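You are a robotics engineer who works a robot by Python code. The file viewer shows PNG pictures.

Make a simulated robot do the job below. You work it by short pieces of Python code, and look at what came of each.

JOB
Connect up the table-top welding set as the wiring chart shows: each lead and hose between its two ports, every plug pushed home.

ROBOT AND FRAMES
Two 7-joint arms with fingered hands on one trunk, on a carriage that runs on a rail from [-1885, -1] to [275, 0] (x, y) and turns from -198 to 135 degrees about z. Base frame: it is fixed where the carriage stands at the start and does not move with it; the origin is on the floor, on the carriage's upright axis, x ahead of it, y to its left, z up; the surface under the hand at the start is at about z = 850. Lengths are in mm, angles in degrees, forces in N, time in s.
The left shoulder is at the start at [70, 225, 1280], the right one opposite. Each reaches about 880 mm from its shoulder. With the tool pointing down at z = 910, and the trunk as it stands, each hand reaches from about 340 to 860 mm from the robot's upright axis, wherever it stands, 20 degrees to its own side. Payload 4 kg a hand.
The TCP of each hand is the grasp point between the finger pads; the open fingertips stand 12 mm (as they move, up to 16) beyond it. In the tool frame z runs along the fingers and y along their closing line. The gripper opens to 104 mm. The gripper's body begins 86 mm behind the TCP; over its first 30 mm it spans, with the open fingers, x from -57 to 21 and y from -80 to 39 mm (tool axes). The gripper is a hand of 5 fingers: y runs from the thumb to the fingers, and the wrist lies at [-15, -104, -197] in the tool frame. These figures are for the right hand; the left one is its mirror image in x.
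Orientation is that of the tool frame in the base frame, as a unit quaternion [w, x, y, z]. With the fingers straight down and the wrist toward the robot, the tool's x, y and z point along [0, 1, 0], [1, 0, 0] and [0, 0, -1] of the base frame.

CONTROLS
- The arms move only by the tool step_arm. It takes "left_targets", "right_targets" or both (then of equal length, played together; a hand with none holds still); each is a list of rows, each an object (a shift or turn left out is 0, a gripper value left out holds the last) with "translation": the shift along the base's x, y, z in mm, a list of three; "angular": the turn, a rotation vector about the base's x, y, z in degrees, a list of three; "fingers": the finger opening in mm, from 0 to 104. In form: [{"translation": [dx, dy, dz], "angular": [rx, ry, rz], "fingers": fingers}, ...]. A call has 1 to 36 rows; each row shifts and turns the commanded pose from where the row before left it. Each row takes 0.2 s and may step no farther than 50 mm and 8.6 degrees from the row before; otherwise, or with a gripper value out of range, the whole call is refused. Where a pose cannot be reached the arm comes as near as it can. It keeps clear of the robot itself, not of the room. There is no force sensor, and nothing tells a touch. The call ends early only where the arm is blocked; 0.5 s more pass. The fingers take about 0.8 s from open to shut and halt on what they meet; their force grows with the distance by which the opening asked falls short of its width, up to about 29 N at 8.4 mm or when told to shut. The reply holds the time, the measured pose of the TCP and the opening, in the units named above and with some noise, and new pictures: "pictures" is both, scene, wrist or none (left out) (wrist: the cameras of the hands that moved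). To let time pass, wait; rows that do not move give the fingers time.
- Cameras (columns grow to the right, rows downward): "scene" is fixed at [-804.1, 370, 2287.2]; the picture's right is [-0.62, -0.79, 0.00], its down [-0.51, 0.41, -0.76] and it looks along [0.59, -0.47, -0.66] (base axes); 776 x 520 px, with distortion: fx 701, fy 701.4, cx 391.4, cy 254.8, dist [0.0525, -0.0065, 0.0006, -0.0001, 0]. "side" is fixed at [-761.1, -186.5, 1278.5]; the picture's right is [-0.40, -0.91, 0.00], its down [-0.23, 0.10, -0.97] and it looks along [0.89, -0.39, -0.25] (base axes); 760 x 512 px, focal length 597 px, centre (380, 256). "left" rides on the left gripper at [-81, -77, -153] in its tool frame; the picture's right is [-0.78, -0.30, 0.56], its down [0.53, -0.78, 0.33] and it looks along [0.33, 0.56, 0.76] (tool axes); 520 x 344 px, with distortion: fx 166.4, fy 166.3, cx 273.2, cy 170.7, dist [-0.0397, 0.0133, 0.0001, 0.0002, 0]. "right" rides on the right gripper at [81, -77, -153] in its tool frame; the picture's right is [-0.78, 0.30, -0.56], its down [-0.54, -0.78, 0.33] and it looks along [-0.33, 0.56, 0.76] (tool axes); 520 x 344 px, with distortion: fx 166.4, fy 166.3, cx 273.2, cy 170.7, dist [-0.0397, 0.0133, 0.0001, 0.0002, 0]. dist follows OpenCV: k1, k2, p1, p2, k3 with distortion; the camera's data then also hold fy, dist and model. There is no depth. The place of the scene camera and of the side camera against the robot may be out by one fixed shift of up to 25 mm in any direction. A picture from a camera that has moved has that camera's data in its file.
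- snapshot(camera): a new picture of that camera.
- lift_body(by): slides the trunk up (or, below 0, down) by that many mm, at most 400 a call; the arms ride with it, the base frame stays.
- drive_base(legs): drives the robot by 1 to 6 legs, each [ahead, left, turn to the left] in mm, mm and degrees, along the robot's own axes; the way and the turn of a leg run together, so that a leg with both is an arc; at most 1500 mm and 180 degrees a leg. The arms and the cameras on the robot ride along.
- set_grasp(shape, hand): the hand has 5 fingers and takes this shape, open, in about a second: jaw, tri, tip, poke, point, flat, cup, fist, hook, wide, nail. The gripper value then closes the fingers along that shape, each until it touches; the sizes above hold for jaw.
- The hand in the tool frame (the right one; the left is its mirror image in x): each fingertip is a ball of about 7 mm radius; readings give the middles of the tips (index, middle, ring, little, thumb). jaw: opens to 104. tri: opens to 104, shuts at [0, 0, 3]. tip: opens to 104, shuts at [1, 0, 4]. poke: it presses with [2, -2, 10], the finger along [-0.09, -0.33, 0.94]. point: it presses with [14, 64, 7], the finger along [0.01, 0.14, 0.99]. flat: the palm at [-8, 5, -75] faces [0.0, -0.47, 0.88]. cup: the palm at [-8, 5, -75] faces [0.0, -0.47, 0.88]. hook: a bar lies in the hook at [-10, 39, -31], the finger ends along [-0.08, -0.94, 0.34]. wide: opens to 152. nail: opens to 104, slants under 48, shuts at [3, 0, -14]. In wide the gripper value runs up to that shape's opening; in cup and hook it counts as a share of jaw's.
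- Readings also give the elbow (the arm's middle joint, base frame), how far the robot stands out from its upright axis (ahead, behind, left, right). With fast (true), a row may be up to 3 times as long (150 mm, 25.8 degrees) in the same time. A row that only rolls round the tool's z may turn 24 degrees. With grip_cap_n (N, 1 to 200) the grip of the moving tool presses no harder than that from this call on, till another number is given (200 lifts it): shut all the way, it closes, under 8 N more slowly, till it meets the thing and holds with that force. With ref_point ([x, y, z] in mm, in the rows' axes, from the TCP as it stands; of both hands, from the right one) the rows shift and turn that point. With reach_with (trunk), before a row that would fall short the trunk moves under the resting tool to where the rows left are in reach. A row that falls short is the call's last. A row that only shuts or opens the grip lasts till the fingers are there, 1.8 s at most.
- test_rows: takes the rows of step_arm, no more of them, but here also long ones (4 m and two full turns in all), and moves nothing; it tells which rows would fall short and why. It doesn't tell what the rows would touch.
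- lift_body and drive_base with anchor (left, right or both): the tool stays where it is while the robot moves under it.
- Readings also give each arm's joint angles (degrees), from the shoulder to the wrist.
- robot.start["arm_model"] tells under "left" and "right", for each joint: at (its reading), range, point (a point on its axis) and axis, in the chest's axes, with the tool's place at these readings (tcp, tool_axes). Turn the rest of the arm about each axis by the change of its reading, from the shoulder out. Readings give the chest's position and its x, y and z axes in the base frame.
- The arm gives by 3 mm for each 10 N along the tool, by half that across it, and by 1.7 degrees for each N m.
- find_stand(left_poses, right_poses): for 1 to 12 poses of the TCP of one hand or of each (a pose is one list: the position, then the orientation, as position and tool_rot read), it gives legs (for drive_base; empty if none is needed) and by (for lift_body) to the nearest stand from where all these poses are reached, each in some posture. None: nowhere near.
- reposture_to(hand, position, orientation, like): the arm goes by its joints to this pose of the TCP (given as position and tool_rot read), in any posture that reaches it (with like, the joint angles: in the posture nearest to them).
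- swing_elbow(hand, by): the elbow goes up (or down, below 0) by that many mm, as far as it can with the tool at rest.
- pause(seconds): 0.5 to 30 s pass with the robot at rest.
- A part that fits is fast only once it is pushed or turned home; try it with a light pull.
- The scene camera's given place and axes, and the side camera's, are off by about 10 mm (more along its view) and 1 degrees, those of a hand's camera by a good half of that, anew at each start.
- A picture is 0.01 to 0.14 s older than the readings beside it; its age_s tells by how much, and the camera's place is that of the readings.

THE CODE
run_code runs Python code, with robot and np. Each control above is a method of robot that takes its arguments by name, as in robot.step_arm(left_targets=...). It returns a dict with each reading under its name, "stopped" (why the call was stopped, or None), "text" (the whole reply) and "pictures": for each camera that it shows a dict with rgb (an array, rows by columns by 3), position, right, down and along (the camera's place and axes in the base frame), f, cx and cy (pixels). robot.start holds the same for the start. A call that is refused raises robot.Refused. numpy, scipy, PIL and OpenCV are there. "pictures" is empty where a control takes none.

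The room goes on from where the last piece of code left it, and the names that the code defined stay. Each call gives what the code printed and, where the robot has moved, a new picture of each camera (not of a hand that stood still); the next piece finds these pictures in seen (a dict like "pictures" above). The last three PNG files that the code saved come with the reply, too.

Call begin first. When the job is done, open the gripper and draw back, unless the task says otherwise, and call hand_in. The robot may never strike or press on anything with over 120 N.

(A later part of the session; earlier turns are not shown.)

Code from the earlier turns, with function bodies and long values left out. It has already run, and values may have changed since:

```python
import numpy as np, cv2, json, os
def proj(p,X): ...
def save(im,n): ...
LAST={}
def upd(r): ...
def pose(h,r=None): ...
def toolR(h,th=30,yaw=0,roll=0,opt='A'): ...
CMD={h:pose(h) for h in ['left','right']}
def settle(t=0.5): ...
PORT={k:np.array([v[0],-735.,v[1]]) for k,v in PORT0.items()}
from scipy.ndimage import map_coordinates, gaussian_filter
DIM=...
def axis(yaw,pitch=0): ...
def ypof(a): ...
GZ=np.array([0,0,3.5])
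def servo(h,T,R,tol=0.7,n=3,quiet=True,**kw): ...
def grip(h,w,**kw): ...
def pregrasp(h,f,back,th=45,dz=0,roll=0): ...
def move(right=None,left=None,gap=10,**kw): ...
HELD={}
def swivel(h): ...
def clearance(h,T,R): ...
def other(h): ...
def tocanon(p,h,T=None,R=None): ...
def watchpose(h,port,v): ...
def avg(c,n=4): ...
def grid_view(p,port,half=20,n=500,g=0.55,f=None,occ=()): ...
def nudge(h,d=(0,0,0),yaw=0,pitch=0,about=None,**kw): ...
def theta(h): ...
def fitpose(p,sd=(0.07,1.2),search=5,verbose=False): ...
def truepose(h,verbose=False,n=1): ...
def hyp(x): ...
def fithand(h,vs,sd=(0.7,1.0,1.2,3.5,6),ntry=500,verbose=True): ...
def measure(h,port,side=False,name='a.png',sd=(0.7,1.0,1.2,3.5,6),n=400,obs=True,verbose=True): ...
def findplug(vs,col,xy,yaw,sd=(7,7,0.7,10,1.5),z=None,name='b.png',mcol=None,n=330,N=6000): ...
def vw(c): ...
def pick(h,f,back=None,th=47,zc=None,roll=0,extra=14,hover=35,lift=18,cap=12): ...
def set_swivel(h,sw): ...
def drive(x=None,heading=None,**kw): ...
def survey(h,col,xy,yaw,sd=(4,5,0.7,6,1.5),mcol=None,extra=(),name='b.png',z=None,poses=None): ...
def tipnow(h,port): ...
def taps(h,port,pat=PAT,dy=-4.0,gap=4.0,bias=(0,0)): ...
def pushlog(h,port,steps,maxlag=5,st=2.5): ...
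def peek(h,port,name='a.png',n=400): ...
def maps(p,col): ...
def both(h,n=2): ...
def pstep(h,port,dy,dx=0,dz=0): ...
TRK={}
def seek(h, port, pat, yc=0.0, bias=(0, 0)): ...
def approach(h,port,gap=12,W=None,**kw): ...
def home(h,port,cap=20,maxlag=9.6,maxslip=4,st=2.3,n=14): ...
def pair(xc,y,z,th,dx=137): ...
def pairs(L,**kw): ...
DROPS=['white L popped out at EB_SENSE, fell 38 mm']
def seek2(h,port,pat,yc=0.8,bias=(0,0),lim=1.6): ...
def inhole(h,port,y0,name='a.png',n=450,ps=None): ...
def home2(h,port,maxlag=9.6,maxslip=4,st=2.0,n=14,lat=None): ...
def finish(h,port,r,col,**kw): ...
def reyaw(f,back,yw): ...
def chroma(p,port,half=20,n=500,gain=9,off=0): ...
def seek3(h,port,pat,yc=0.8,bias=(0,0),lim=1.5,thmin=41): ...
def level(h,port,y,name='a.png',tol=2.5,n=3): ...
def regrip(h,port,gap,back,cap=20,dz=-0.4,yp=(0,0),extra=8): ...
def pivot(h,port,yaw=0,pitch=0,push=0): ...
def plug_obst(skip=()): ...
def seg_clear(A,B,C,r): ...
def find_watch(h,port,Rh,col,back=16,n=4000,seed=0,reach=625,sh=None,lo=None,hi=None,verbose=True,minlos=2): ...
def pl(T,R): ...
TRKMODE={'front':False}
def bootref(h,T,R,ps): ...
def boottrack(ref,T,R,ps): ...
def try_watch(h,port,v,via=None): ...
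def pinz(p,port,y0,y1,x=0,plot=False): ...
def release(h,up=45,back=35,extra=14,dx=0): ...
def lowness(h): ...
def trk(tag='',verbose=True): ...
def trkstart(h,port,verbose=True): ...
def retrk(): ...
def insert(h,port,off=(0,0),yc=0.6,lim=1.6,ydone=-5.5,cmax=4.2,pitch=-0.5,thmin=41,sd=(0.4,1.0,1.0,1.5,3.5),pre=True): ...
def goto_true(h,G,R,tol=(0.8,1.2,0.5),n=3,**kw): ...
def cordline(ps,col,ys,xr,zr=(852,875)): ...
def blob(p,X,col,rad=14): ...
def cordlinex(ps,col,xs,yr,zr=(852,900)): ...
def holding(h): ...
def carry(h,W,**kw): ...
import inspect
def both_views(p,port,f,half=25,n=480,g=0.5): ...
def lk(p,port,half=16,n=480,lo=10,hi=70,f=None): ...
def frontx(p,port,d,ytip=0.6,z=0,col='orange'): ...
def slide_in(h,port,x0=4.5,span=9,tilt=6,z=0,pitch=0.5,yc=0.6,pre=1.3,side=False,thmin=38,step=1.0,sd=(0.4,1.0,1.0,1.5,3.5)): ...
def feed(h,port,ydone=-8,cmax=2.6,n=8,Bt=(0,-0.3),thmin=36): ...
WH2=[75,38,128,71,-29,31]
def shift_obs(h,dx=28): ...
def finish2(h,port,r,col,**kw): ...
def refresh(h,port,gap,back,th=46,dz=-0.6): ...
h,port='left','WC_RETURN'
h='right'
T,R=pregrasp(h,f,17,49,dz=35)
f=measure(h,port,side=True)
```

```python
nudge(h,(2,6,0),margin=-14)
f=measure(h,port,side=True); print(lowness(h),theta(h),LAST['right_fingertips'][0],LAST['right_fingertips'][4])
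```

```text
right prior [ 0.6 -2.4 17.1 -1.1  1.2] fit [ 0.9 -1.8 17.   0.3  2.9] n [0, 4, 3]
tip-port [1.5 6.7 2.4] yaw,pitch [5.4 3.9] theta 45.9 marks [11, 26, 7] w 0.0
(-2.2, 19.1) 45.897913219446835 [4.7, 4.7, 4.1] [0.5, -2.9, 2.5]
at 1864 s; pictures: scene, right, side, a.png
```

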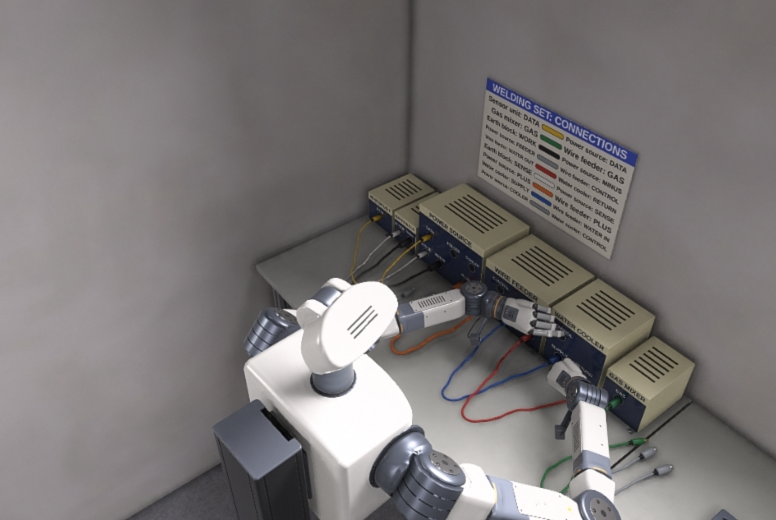

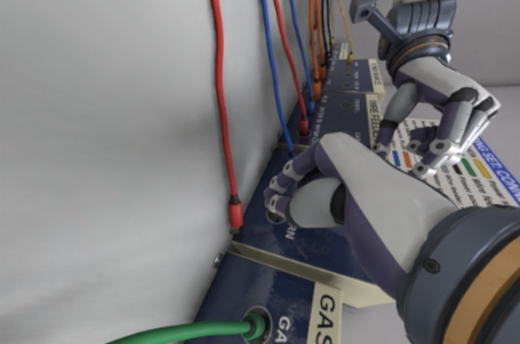

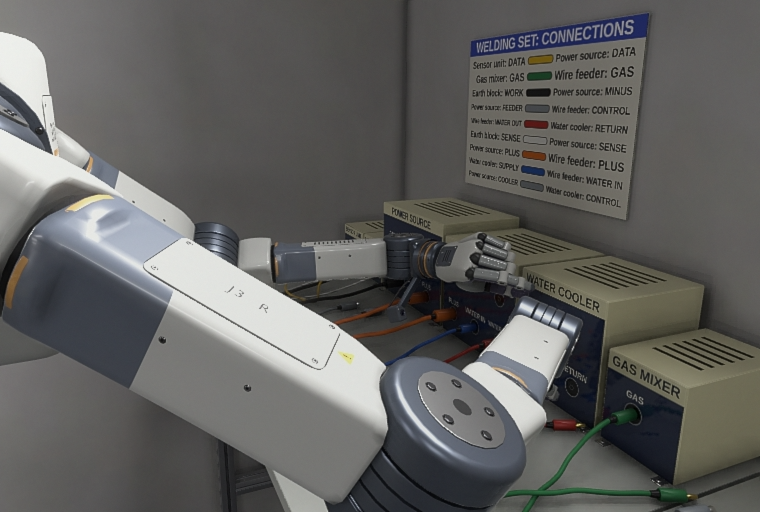

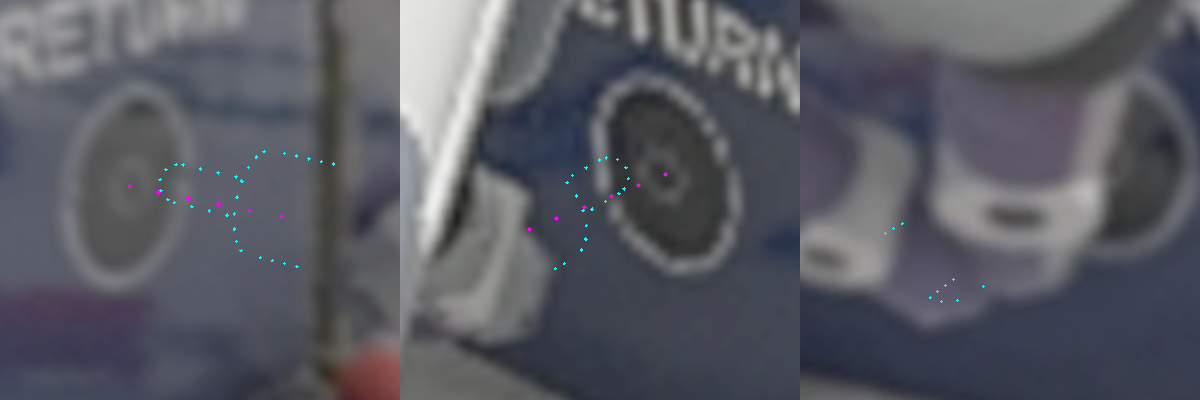

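```python
DROPS.append('red plug slipped again at WC_RETURN, fell ~38 mm'); HELD.pop('right',None)
shift_obs('right',40); grip(h,28)
move(right=(np.array([-160,-675,925.]),toolR('right',42,-10)),quiet=True)
move(left=(np.array([20,-640,1030.]),toolR('left',50,0)),quiet=True); settle()
p=vw('right'); f=findplug([p,vw('side')],'red',(-190,-722),-30,sd=(8,8,0.5,12,1.5))
f=survey(h,'red',f['F'][:2],f['yp'][0],sd=(3,3,0.3,5,1.0),poses=[((10,10,85),30,-25),((0,10,50),45,-30)],extra=('side',))
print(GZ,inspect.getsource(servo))
```

```text
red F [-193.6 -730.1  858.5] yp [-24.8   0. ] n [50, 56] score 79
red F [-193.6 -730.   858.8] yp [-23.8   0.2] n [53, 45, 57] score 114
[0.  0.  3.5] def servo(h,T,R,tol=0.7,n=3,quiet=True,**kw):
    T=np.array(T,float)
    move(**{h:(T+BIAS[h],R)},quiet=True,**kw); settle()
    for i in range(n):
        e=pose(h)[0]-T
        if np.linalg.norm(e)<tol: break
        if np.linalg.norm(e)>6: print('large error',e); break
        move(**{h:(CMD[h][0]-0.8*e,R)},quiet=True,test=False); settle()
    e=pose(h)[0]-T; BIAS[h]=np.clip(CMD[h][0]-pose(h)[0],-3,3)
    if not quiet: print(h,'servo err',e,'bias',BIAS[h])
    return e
at 1872 s; pictures: scene, right, left, side, b.png
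```

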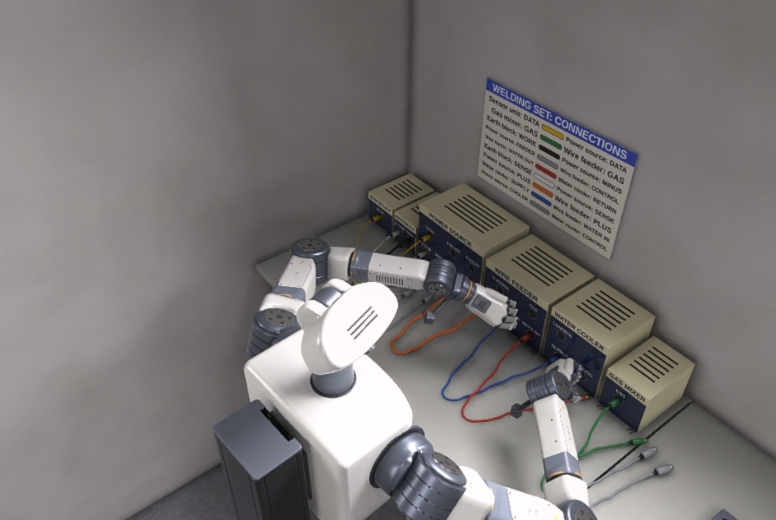

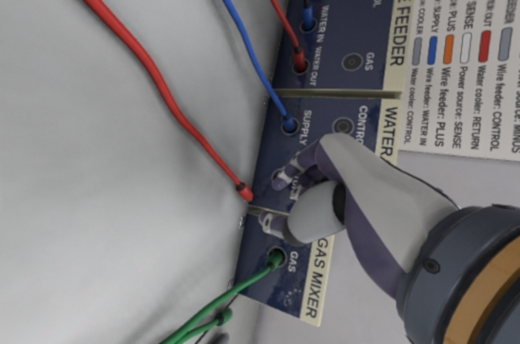

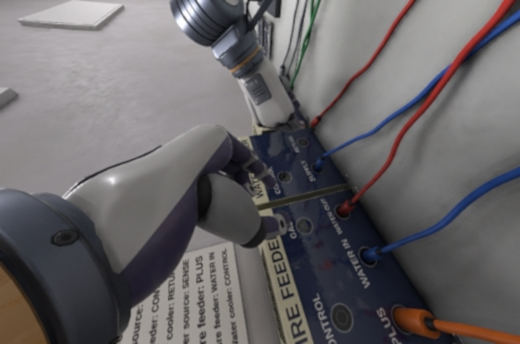

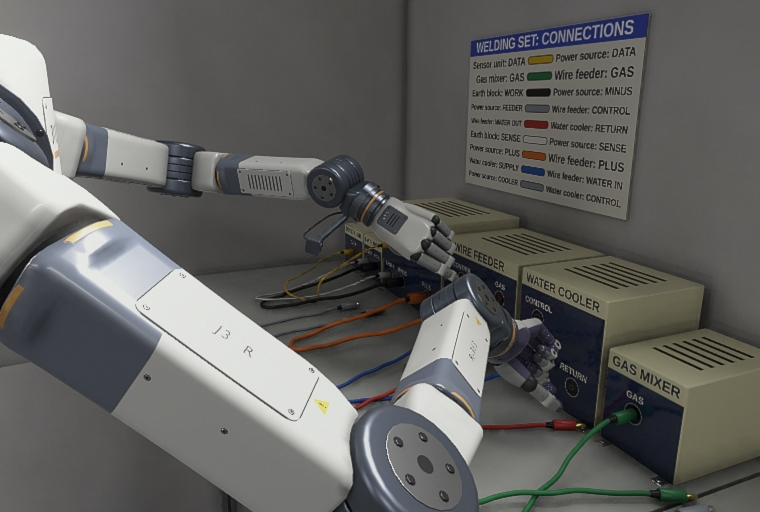

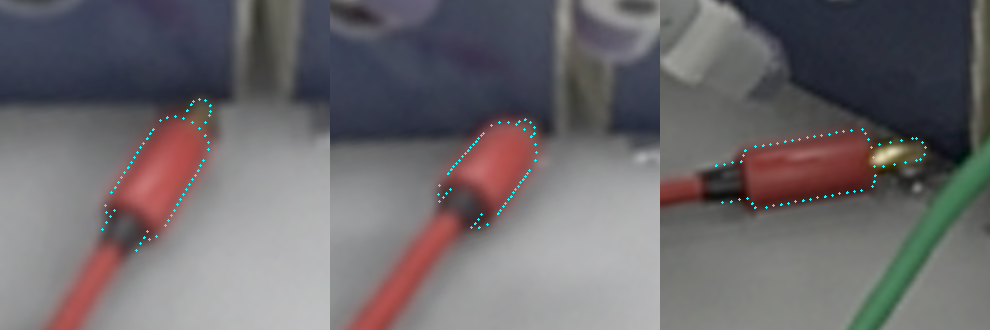

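```python
grip(h,25)
G=f['F']-axis(f['yp'][0])*15.5; R=toolR(h,47,f['yp'][0]); print(clearance(h,np.array([G[0],G[1],858])-R@GZ,R)[:2])
move(**{h:(np.array([G[0],G[1]+3,890])-R@GZ,R)},quiet=True,margin=-14); settle()
move(**{h:(np.array([G[0],G[1],866])-R@GZ,R)},quiet=True,step=10,margin=-14); settle()
print(goto_true(h,[G[0],G[1],860.8],R,margin=-14))
for k in range(8):
    T,Rm,q=truepose(h,n=2); ft=np.array(LAST[h+'_fingertips'])
    print('cmd %.1f read %.1f cam %.1f'%((CMD[h][0]+R@GZ)[2],(pose(h)[0]+R@GZ)[2],(T+Rm@GZ)[2]),'idx %.1f thumb %.1f'%((T+Rm@ft[0])[2],(T+Rm@ft[4])[2]),ft[0],ft[4],q.get('nm'))
    if k==7: break
    move(**{h:(CMD[h][0]+[0,0,-0.7],R)},quiet=True,test=False,margin=-14); settle()
move(**{h:(CMD[h][0]+[0,0,6],R)},quiet=True,test=False,margin=-14); settle()
```

```text
[(np.float64(16.5), 'lilk', 'box'), (np.float64(18.9), 'ringk', 'box')]
[-0.4 -0.6  0.3]
cmd 861.3 read 859.9 cam 860.5 idx 859.7 thumb 860.5 [-0.4 19.3  5.1] [  0.4 -20.5   3.1] 21
cmd 860.6 read 860.2 cam 860.5 idx 859.7 thumb 860.5 [-0.4 19.3  5.1] [  0.4 -20.5   3.1] 23
cmd 859.9 read 858.9 cam 859.5 idx 858.6 thumb 859.5 [-0.4 19.3  5.1] [  0.4 -20.5   3.1] 22
cmd 859.2 read 858.9 cam 859.5 idx 858.7 thumb 859.5 [-0.4 19.3  5.1] [  0.4 -20.5   3.1] 22
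cmd 858.5 read 859.1 cam 858.6 idx 857.8 thumb 859.5 [-0.4 19.3  5.1] [ -0.8 -20.8   3.1] 22
cmd 857.8 read 857.7 cam 858.4 idx 857.4 thumb 859.5 [ 1.1 15.2  3.8] [ -1.  -17.1   2.9] 22
cmd 857.1 read 858.2 cam 858.4 idx 858.8 thumb 860.4 [-0.1 16.2  3. ] [ -1.7 -18.4   2.3] 22
cmd 856.4 read 858.2 cam 858.2 idx 858.7 thumb 860.3 [-0.1 16.2  3. ] [ -1.7 -18.4   2.3] 22
at 1886 s; pictures: scene, right, side
```

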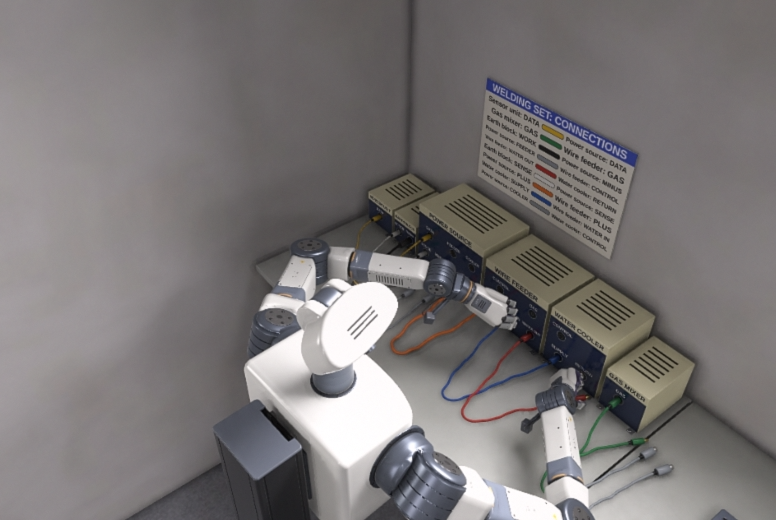

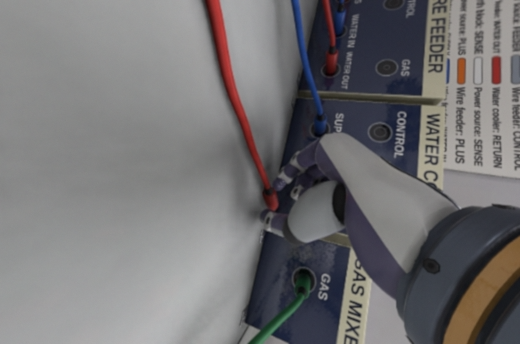

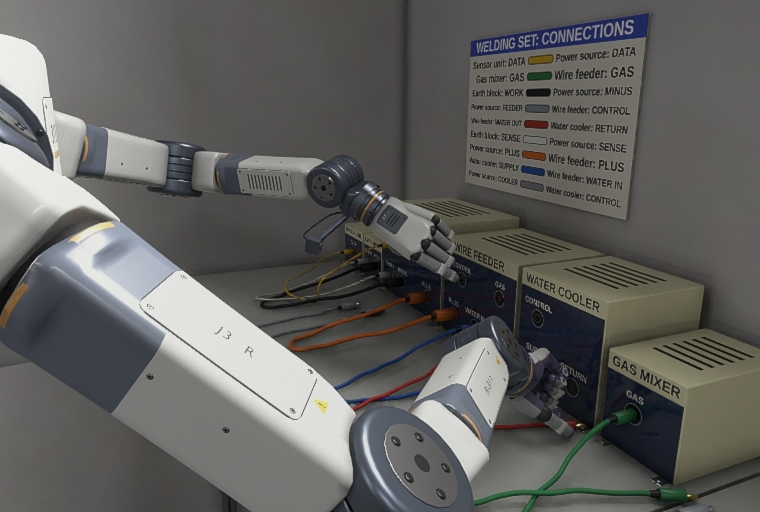

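```python
move(**{h:(CMD[h][0]+[0,4,22],R)},quiet=True,margin=-14); grip(h,32); settle()
f2=findplug([vw('right'),vw('side')],'red',f['F'][:2],f['yp'][0],sd=(3,3,0.3,5,1.0),name=None)
pick(h,f2,back=15,cap=7,th=47,zc=858.4,extra=11,lift=5)
carry(h,[(np.array([-170,-670,866.]),toolR(h,47,-8))],step=12,ast=5); settle()
def watch_creep(h,n,dt=3):
    for k in range(n):
        T,Rm,q=truepose(h,n=2)
        if not holding(h): print('lost'); break
        fithand(h,[tocanon(p,h,T,Rm) for p in (vw('side'),q)],(0.5,1.2,1.0,2,4),verbose=False); g=HELD[h]
        ft=LAST[h+'_fingertips']; print(round(LAST.get('time',0),1),lowness(h),np.round(ypof(toolR(h,45)@g['a']),1),ft[0],ft[4],LAST[h+'_width'])
        upd(robot.pause(seconds=dt))
watch_creep(h,8)
```

```text
red F [-193.7 -729.8  858.9] yp [-24.7   0.8] n [47, 50] score 69
right pick err [-0.2 -0.2  0.5] w 9.2 [1.0, 12.4, 4.9] [1.1, -14.1, 2.6]
0 (3.7, 14.9) [-0.3 -3.4] [1.1, 10.6, 4.1] [-0.7, -13.9, 2.4] 10.1
0 (5.2, 15.3) [ 0.4 -3.6] [1.1, 10.6, 4.1] [-0.2, -11.0, 1.8] 8.1
0 (5.4, 15.6) [ 0.2 -3.4] [1.1, 10.6, 4.1] [-0.2, -11.0, 1.8] 8.1
0 (4.7, 15.4) [ 0.5 -3.6] [1.1, 10.6, 4.1] [0.9, -13.3, 2.7] 8.6
0 (4.6, 15.6) [ 0.2 -4.4] [1.2, 10.6, 3.4] [0.9, -13.3, 2.7] 10.1
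0 (4.6, 15.6) [ 0.2 -2.8] [1.2, 10.6, 3.4] [0.9, -13.3, 2.7] 7.9
0 (5.1, 15.1) [ 0.3 -3.5] [0.6, 11.2, 4.0] [-0.3, -11.6, 2.4] 8.8
0 (5.2, 15.2) [ 0.8 -3.7] [0.6, 11.2, 4.0] [-0.3, -11.6, 2.4] 8.8
at 1920 s; pictures: scene, right, side
```

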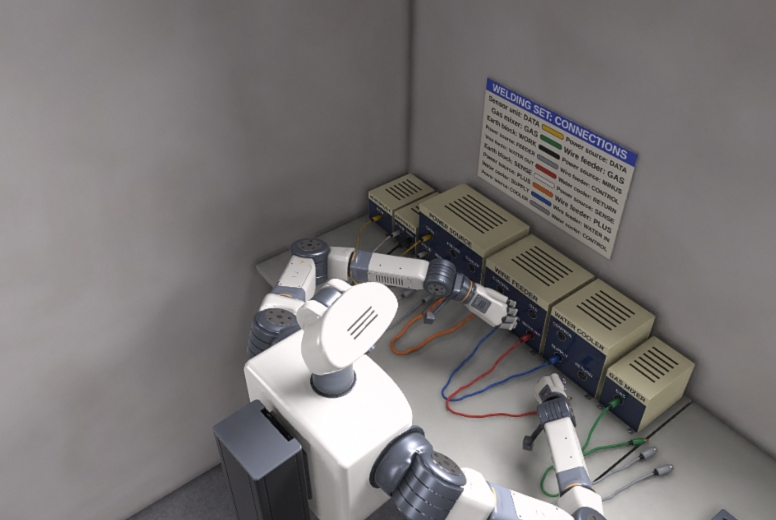

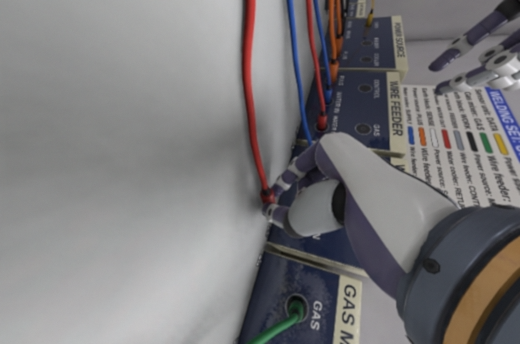

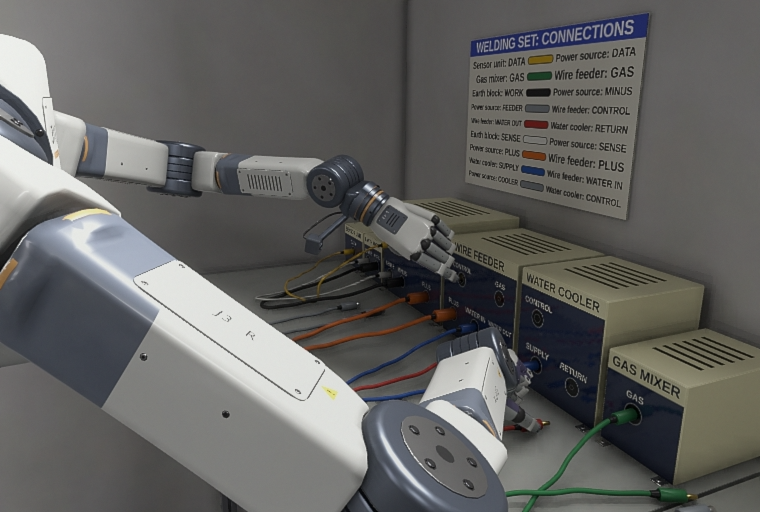

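```python
def regrab(h,cap,zc=858.5,back=15.5,th=47,roll=0,lift=8,col=None):
    col=col or HELD[h]['col']; d=DIM[col]
    grip(h,2*d[0]+11); settle(); T,R=CMD[h]; g=HELD.pop(h,None)
    F=pose(h)[0]+pose(h)[1]@g['F']; yw=ypof(R@g['a'])[0]
    move(**{h:(T+[0,4,32],R)},quiet=True,step=12); settle()
    f=findplug([vw(h),vw('side')] if h=='right' else [vw(h)],col,F[:2],yw,sd=(6,5,0.3,10,1.0))
    pick(h,f,back=back,cap=cap,th=th,zc=zc,extra=11,lift=0.5,roll=roll); settle(0.6)
    move(**{h:(CMD[h][0]+[0,0,lift],None)},quiet=True,step=5); settle()
regrab(h,12)
watch_creep(h,8)
```

```text
red F [-176.1 -689.3  857.9] yp [-17.8  -1. ] n [51, 61] score 80
right pick err [-0.3  0.7  0.1] w 8.6 [-0.3, 13.8, 4.7] [-0.7, -11.9, 3.1]
0 (-0.2, 15.9) [-0.4 -3. ] [-0.3, 13.8, 4.7] [-0.7, -11.9, 3.1] 8.4
0 (-0.3, 15.9) [-0.6 -3. ] [-0.3, 13.8, 4.7] [-0.7, -11.9, 3.1] 8.4
0 (-0.3, 15.8) [-0.8 -3. ] [-0.3, 13.8, 4.7] [-0.7, -11.9, 3.1] 8.4
0 (-0.2, 15.9) [-1.  -2.9] [-0.3, 13.8, 4.7] [-0.7, -11.9, 3.1] 8.4
0 (-1.0, 16.5) [-1.2 -3.5] [1.0, 12.7, 5.3] [1.1, -12.7, 3.0] 8.5
0 (-0.7, 17.1) [-0.8 -2. ] [1.5, 12.8, 3.6] [0.3, -12.5, 3.0] 9.3
0 (-0.7, 17.0) [ 0.3 -2.6] [1.5, 12.8, 3.6] [0.3, -12.5, 3.0] 8.2
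0 (-0.8, 16.6) [ 0. -3.] [0.8, 12.9, 5.1] [0.3, -11.7, 2.3] 7.6
at 1956 s; pictures: scene, right, side, b.png
```

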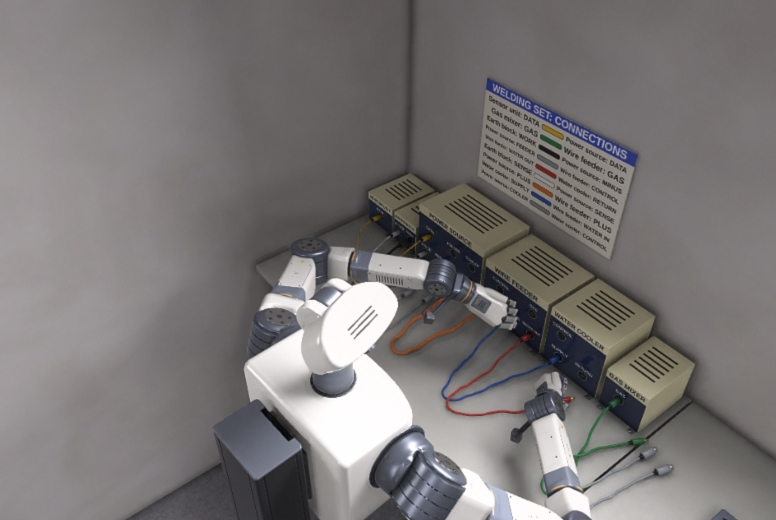

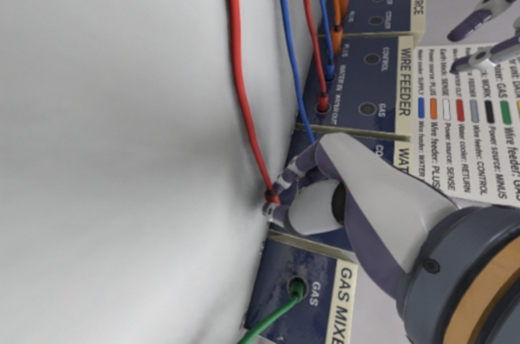

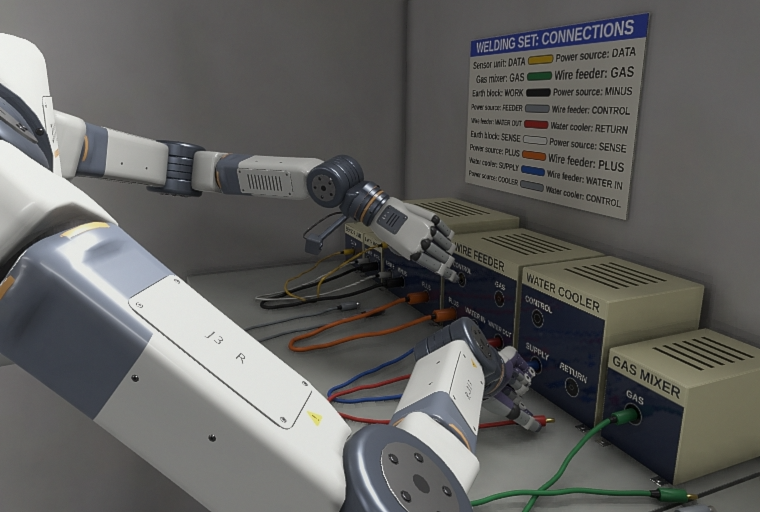

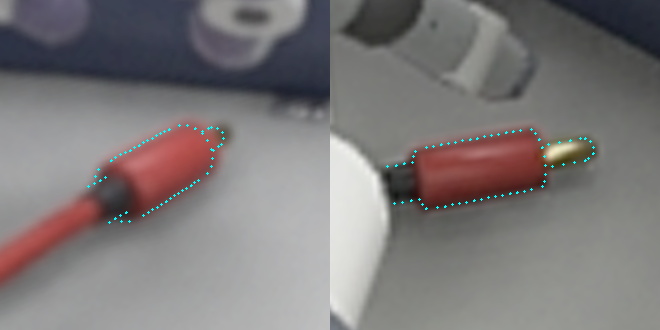

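```python
move(left=watchpose(h,port,[100,50,128,68,-25,28]),quiet=True)
carry(h,[(np.array([-163,-680,896.]),toolR(h,47,0))],step=10,ast=4)
approach(h,port,gap=8,W=WH2,yaw=2)
f=measure(h,port,side=True); print(lowness(h),theta(h))
f=measure(h,port,side=True,sd=(0.4,1.0,1.0,1.5,3.5)); print(lowness(h),theta(h))
```

```text
right prior [ 0.5 -2.3 16.4  0.  -3. ] fit [ 0.2 -2.4 15.6 -6.1  1.1] n [24, 12, 20]
tip-port [-1.1  7.2  1.4] yaw,pitch [-3.9  3.8] theta 47.7 marks [11, 21, 12] w 9.7
(-0.3, 16.2) 47.7057071693541
right prior [ 0.6 -2.4 15.6 -6.1  1.1] fit [ 0.4 -2.4 15.6 -6.4  0.8] n [26, 11, 20]
tip-port [-1.   7.2  1.2] yaw,pitch [-4.2  3.5] theta 47.7 marks [11, 21, 12] w 9.7
(-0.3, 16.2) 47.7057071693541
at 1961 s; pictures: scene, right, left, side, a.png
```

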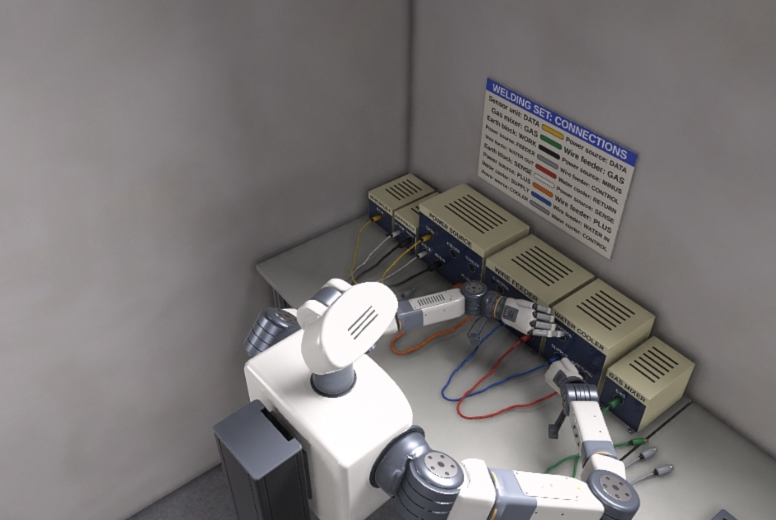

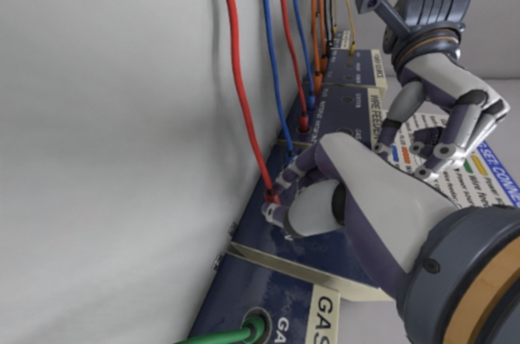

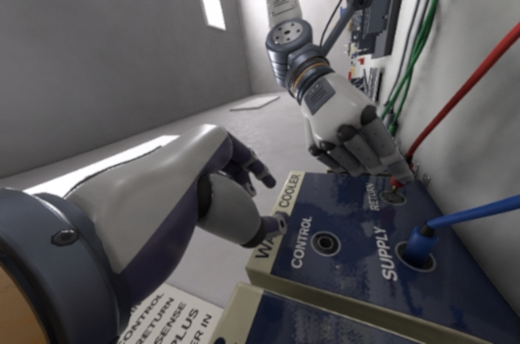

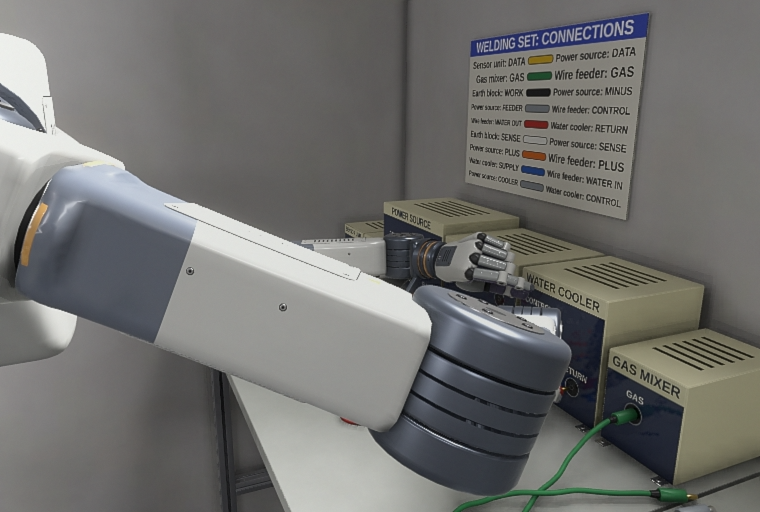

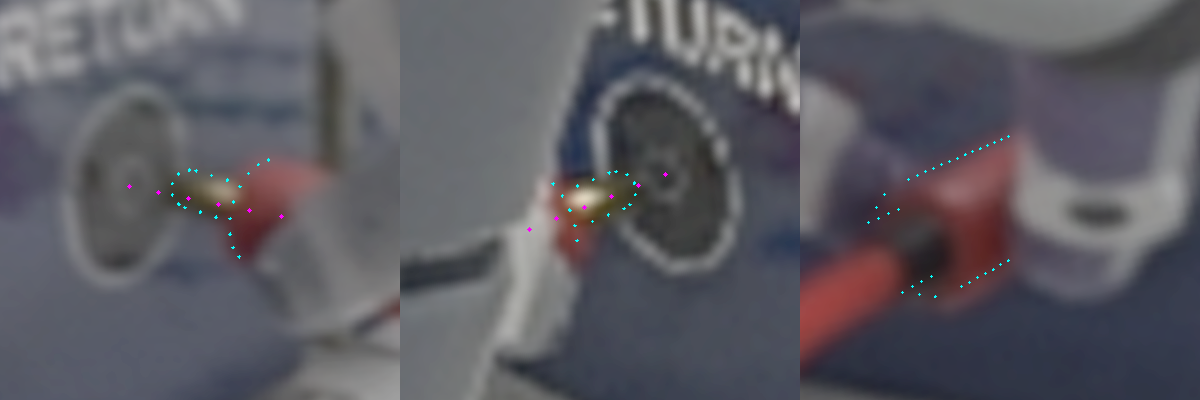

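```python
nudge(h,np.array([0.3,4.5,0.2])-f['tip'],yaw=1-f['yp'][0],pitch=0.3-f['yp'][1],margin=-14)
f=measure(h,port,side=True,sd=(0.4,1.0,1.0,2.0,3.5)); print(lowness(h),theta(h))
TRKMODE['front']=True
res=insert(h,port,(0.3,0.2),pre=False,yc=0.2); print(res)
TRKMODE['front']=False
save(np.hstack([grid_view(p,port,30,400)[0] for p in TRK['ps']]),'b.png')
```

```text
right prior [ 0.5 -2.4 15.6 -6.4  0.8] fit [ 0.4 -2.1 16.7 -3.8  2.6] n [27, 4, 19]
tip-port [ 1.8  3.9 -0.3] yaw,pitch [3.6 2. ] theta 44.3 marks [11, 17, 4] w 9.9
(-0.6, 16.4) 44.31868666046699
   lowness,back (-0.6, 16.4)
   start [-0.   1.8 -0.1] boot [-1.6 47.3 -2.2]
    y 1.0 c 1.7 hand [ 0.7 -0.  -0.1] boot [ 0.1 -1.5] slip [2.2 1.  0.2] [0.42, 0.32]
blocked
at 1967 s; pictures: scene, right, side, a.png, b.png
```

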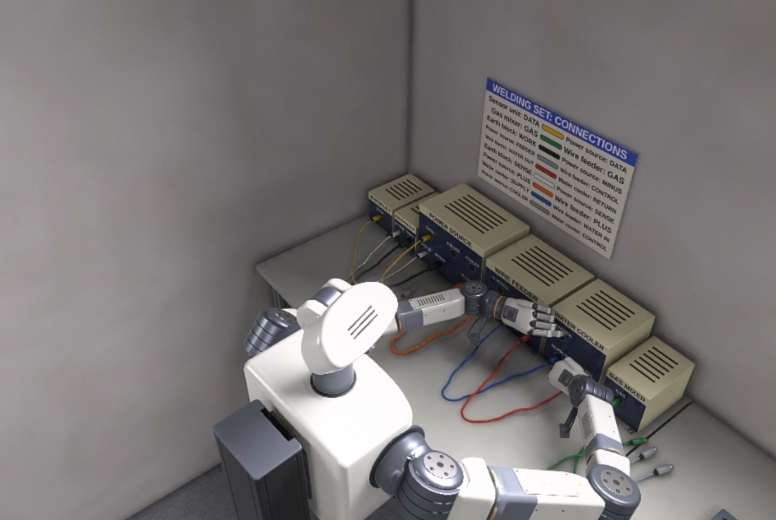

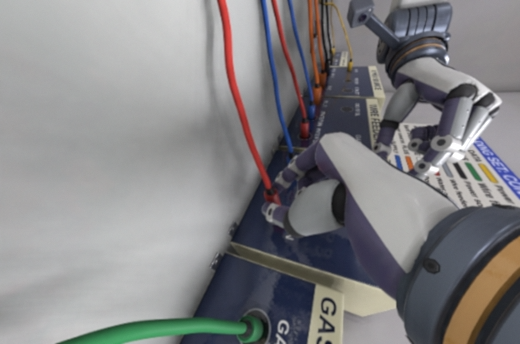

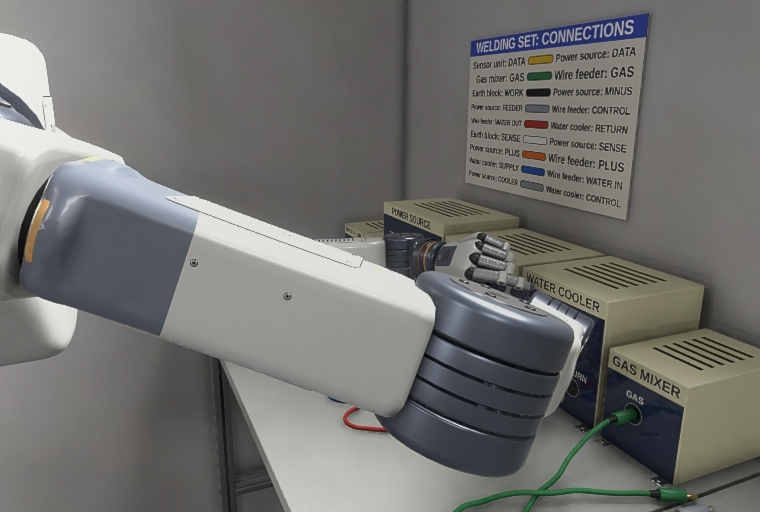

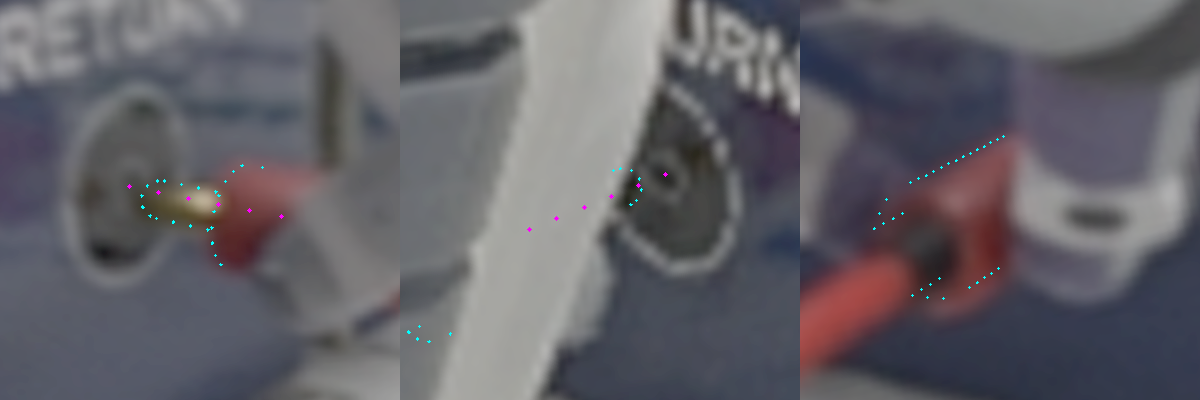

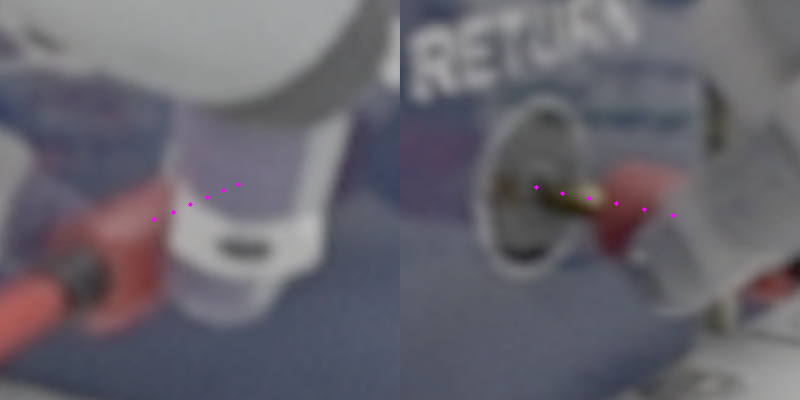

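```python
print(swivel(h),holding(h)); set_swivel(h,52); sync_T=CMD[h]
f=measure(h,port,side=True,sd=(0.4,1.0,1.0,2.5,3.5),n=480); print(lowness(h),theta(h))
```

```text
(87, 183, 552) True
right swivel (55, 182, 552) [-455.8, -325.6, 1047.9]
right prior [ 0.4 -2.1 16.7 -3.8  2.6] fit [-0.2 -1.8 16.4 -5.   4. ] n [29, 12, 21]
tip-port [-0.4  5.6  0.5] yaw,pitch [2.4 3.4] theta 44.3 marks [11, 28, 6] w 9.6
(-0.4, 17.1) 44.31868666046699
at 1969 s; pictures: scene, side, a.png
```

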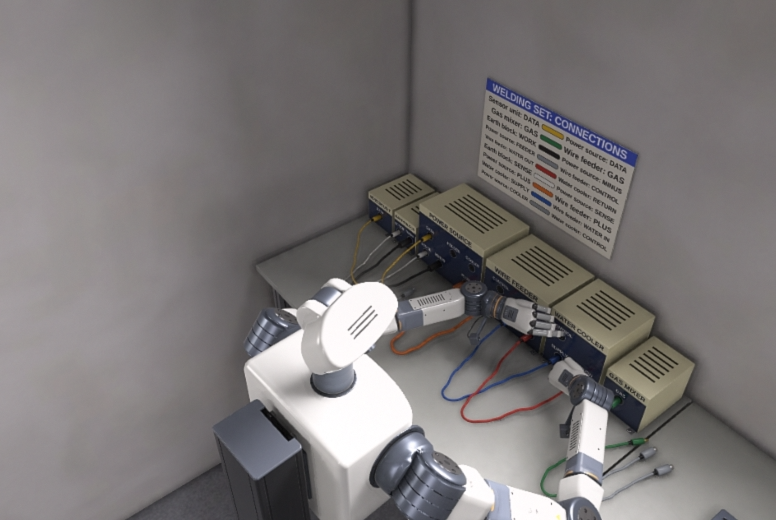

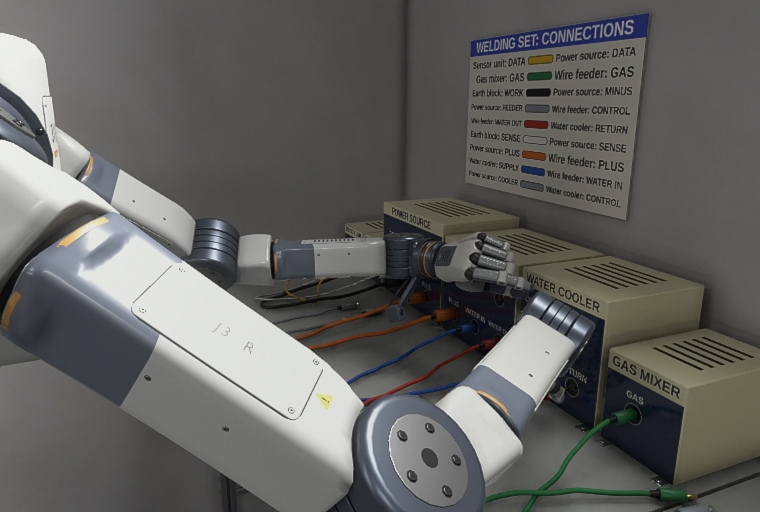

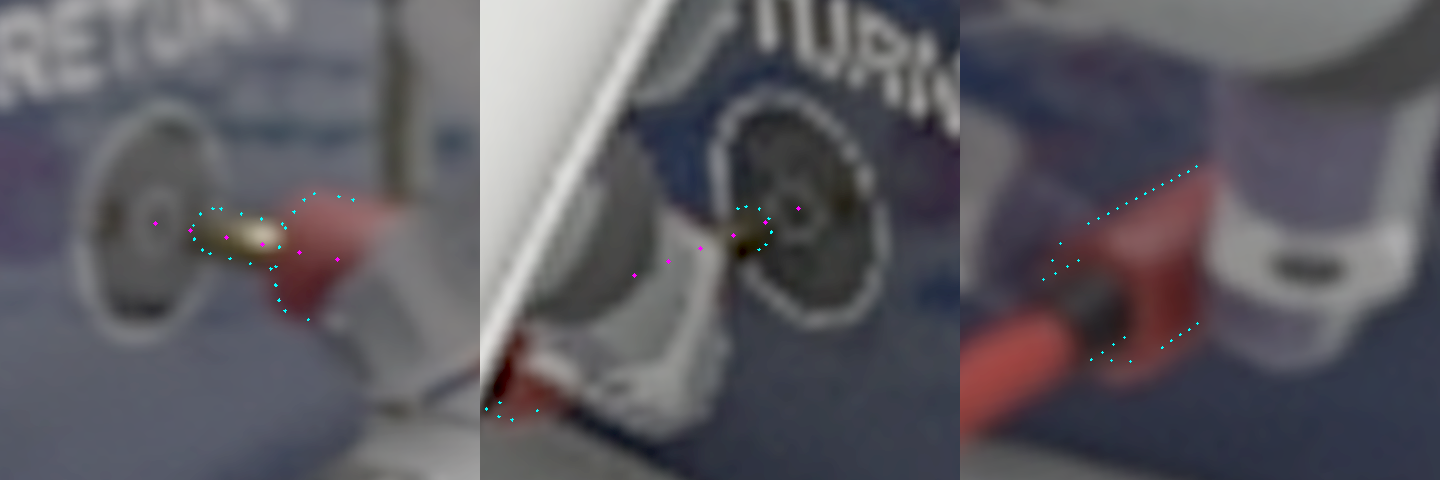

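```python
def fronty(p,port,d,x=0,z=0,ch=(0,2)):
    # y of the plug's front (body) from the observer picture, assuming it is at x
    P=PORT[port]; sg=-np.sign(P[0]-p['position'][0]); ys=np.arange(32,-6,-0.1); im=p['rgb'].astype(float); C=im[...,ch[0]]-im[...,ch[1]]; pr=0
    for dz in(-4.8,-4,4,4.8):
        xr=x+sg*np.sqrt(d[0]**2-dz**2); u=proj(p,P+np.c_[np.full_like(ys,xr),ys,np.full_like(ys,z+dz)]); pr=pr+map_coordinates(C,[u[:,1],u[:,0]],order=3)/4
    i=pr.argmax(); g=-np.gradient(gaussian_filter(pr,4)); j=i+g[i:i+110].argmax(); w=np.clip(g[max(j-25,0):j+26]-0.5*g[j],0,None)
    return float((ys[max(j-25,0):j+26]*w).sum()/w.sum())
def probe(h,port,ch=(0,1)):
    T,R,q=truepose(h,n=2); g=HELD[h]; tip=T+R@(g['F']+g['a']*g['d'][3])-PORT[port]; p=fitpose(avg(other(h),3))[0]
    fy=fronty(p,port,g['d'],x=tip[0],z=0,ch=ch)-g['d'][3]
    print('  hand tip',np.round(tip,1),'cmd y %.1f'%((CMD[h][0]+R@(g['F']+g['a']*g['d'][3])-PORT[port])[1]),'front says y %.1f'%fy,'w',LAST[h+'_width'],holding(h)); return tip,fy,p
tip,fy,p=probe(h,port); IM=[]
nudge(h,(0.1-tip[0],2.2-tip[1],0.7-tip[2]),yaw=-1,pitch=-2,margin=-14); tip,fy,p=probe(h,port); IM.append(grid_view(p,port,22,300)[0])
y0=fy; c0=CMD[h][0][1]
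for k in range(6):
    nudge(h,(np.clip((0.1-tip[0])*0.6,-.8,.8)*(k<2),-1.2,np.clip((0.7-tip[2])*0.6,-.6,.6)*(k<2)),margin=-14); tip,fy,p=probe(h,port); IM.append(grid_view(p,port,22,300)[0])
    c=(fy-y0)-(CMD[h][0][1]-c0); print('     c %.1f'%c)
    if c>2.0 or not holding(h): break
save(np.hstack(IM[-5:]),'a.png')
```

```text
hand tip [-0.4  5.6  0.5] cmd y 6.2 front says y 5.1 w 9.6 True
  hand tip [-0.6  1.5  1.7] cmd y 2.8 front says y 1.1 w 9.6 True
  hand tip [0.1 1.  1.7] cmd y 1.6 front says y -0.4 w 9.6 True
     c -0.3
  hand tip [-0.2 -0.4  1.4] cmd y 0.4 front says y -1.9 w 9.6 True
     c -0.7
  hand tip [-0.2 -2.7  1.1] cmd y -0.8 front says y -3.2 w 9.6 True
     c -0.7
  hand tip [ 0.4 -3.7  1.8] cmd y -2.0 front says y -4.2 w 9.6 True
     c -0.5
  hand tip [-0.5 -4.   0.9] cmd y -3.2 front says y -5.2 w 9.2 True
     c -0.4
  hand tip [-0.3 -4.3  1.3] cmd y -4.4 front says y -5.2 w 7.9 True
     c 0.9
at 1976 s; pictures: scene, right, side, a.png
```

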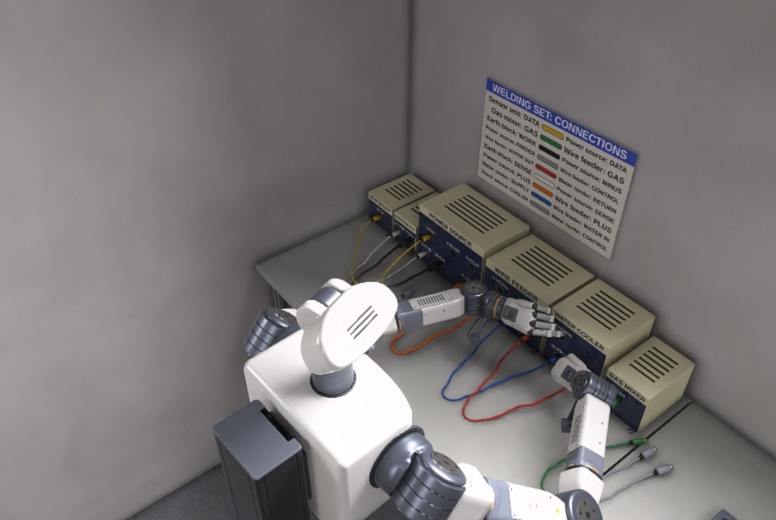

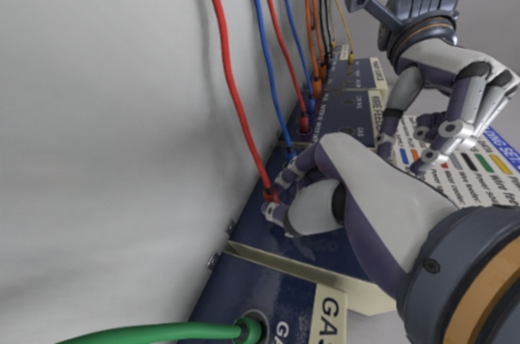

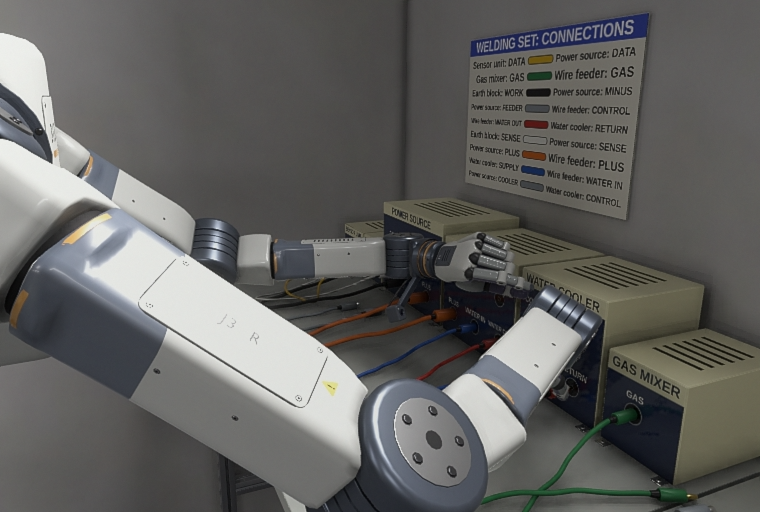

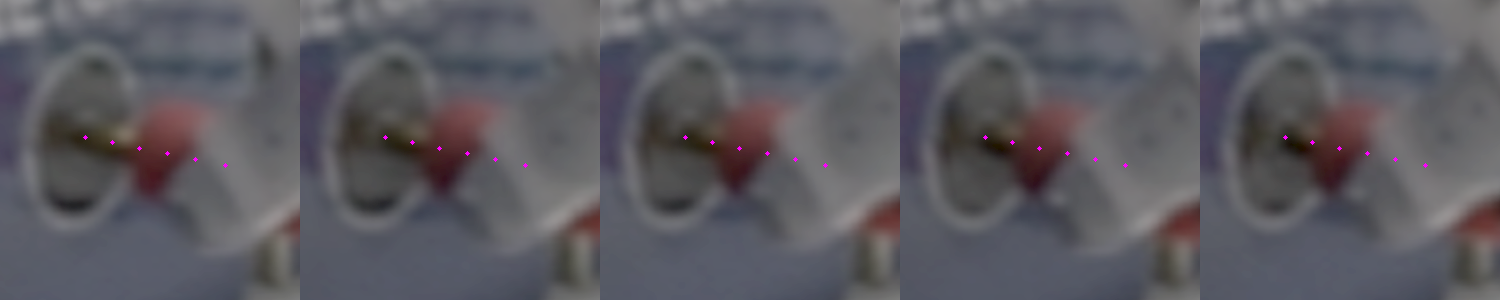

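```python
x,pc=inhole(h,port,-4.5)
for k in range(3):
    nudge(h,(0,-1.2,0),yaw=float(np.clip(-x[1]*0.4,-1,1)),margin=-14); tip,fy,p=probe(h,port)
    c=(fy-y0)-(CMD[h][0][1]-c0); print('     c %.1f'%c)
    if c>2.6 or not holding(h): break
x,pc=inhole(h,port,fy+0.5); print(theta(h),clearance(h,*pose(h))[:2])
```

```text
gap 10.9 yaw -0.1 pitch 2.3 pinch rel port [ 0.4 28.3 -1.1] pinch back 17.4 pinch-axis [ 0.4 -0.  -0. ]
  hand tip [ 1.5 -6.2  1.4] cmd y -5.6 front says y -4.0 w 7.7 True
     c 3.3
gap 11.8 yaw -0.6 pitch 1.4 pinch rel port [ 0.9 26.5 -1.2] pinch back 14.7 pinch-axis [ 0.7 -0.  -0.6]
42.67552659545307 [(np.float64(20.6), 'lilk', 'box'), (np.float64(26.3), 'ringk', 'box')]
at 1977 s; pictures: scene, side, a.png
```

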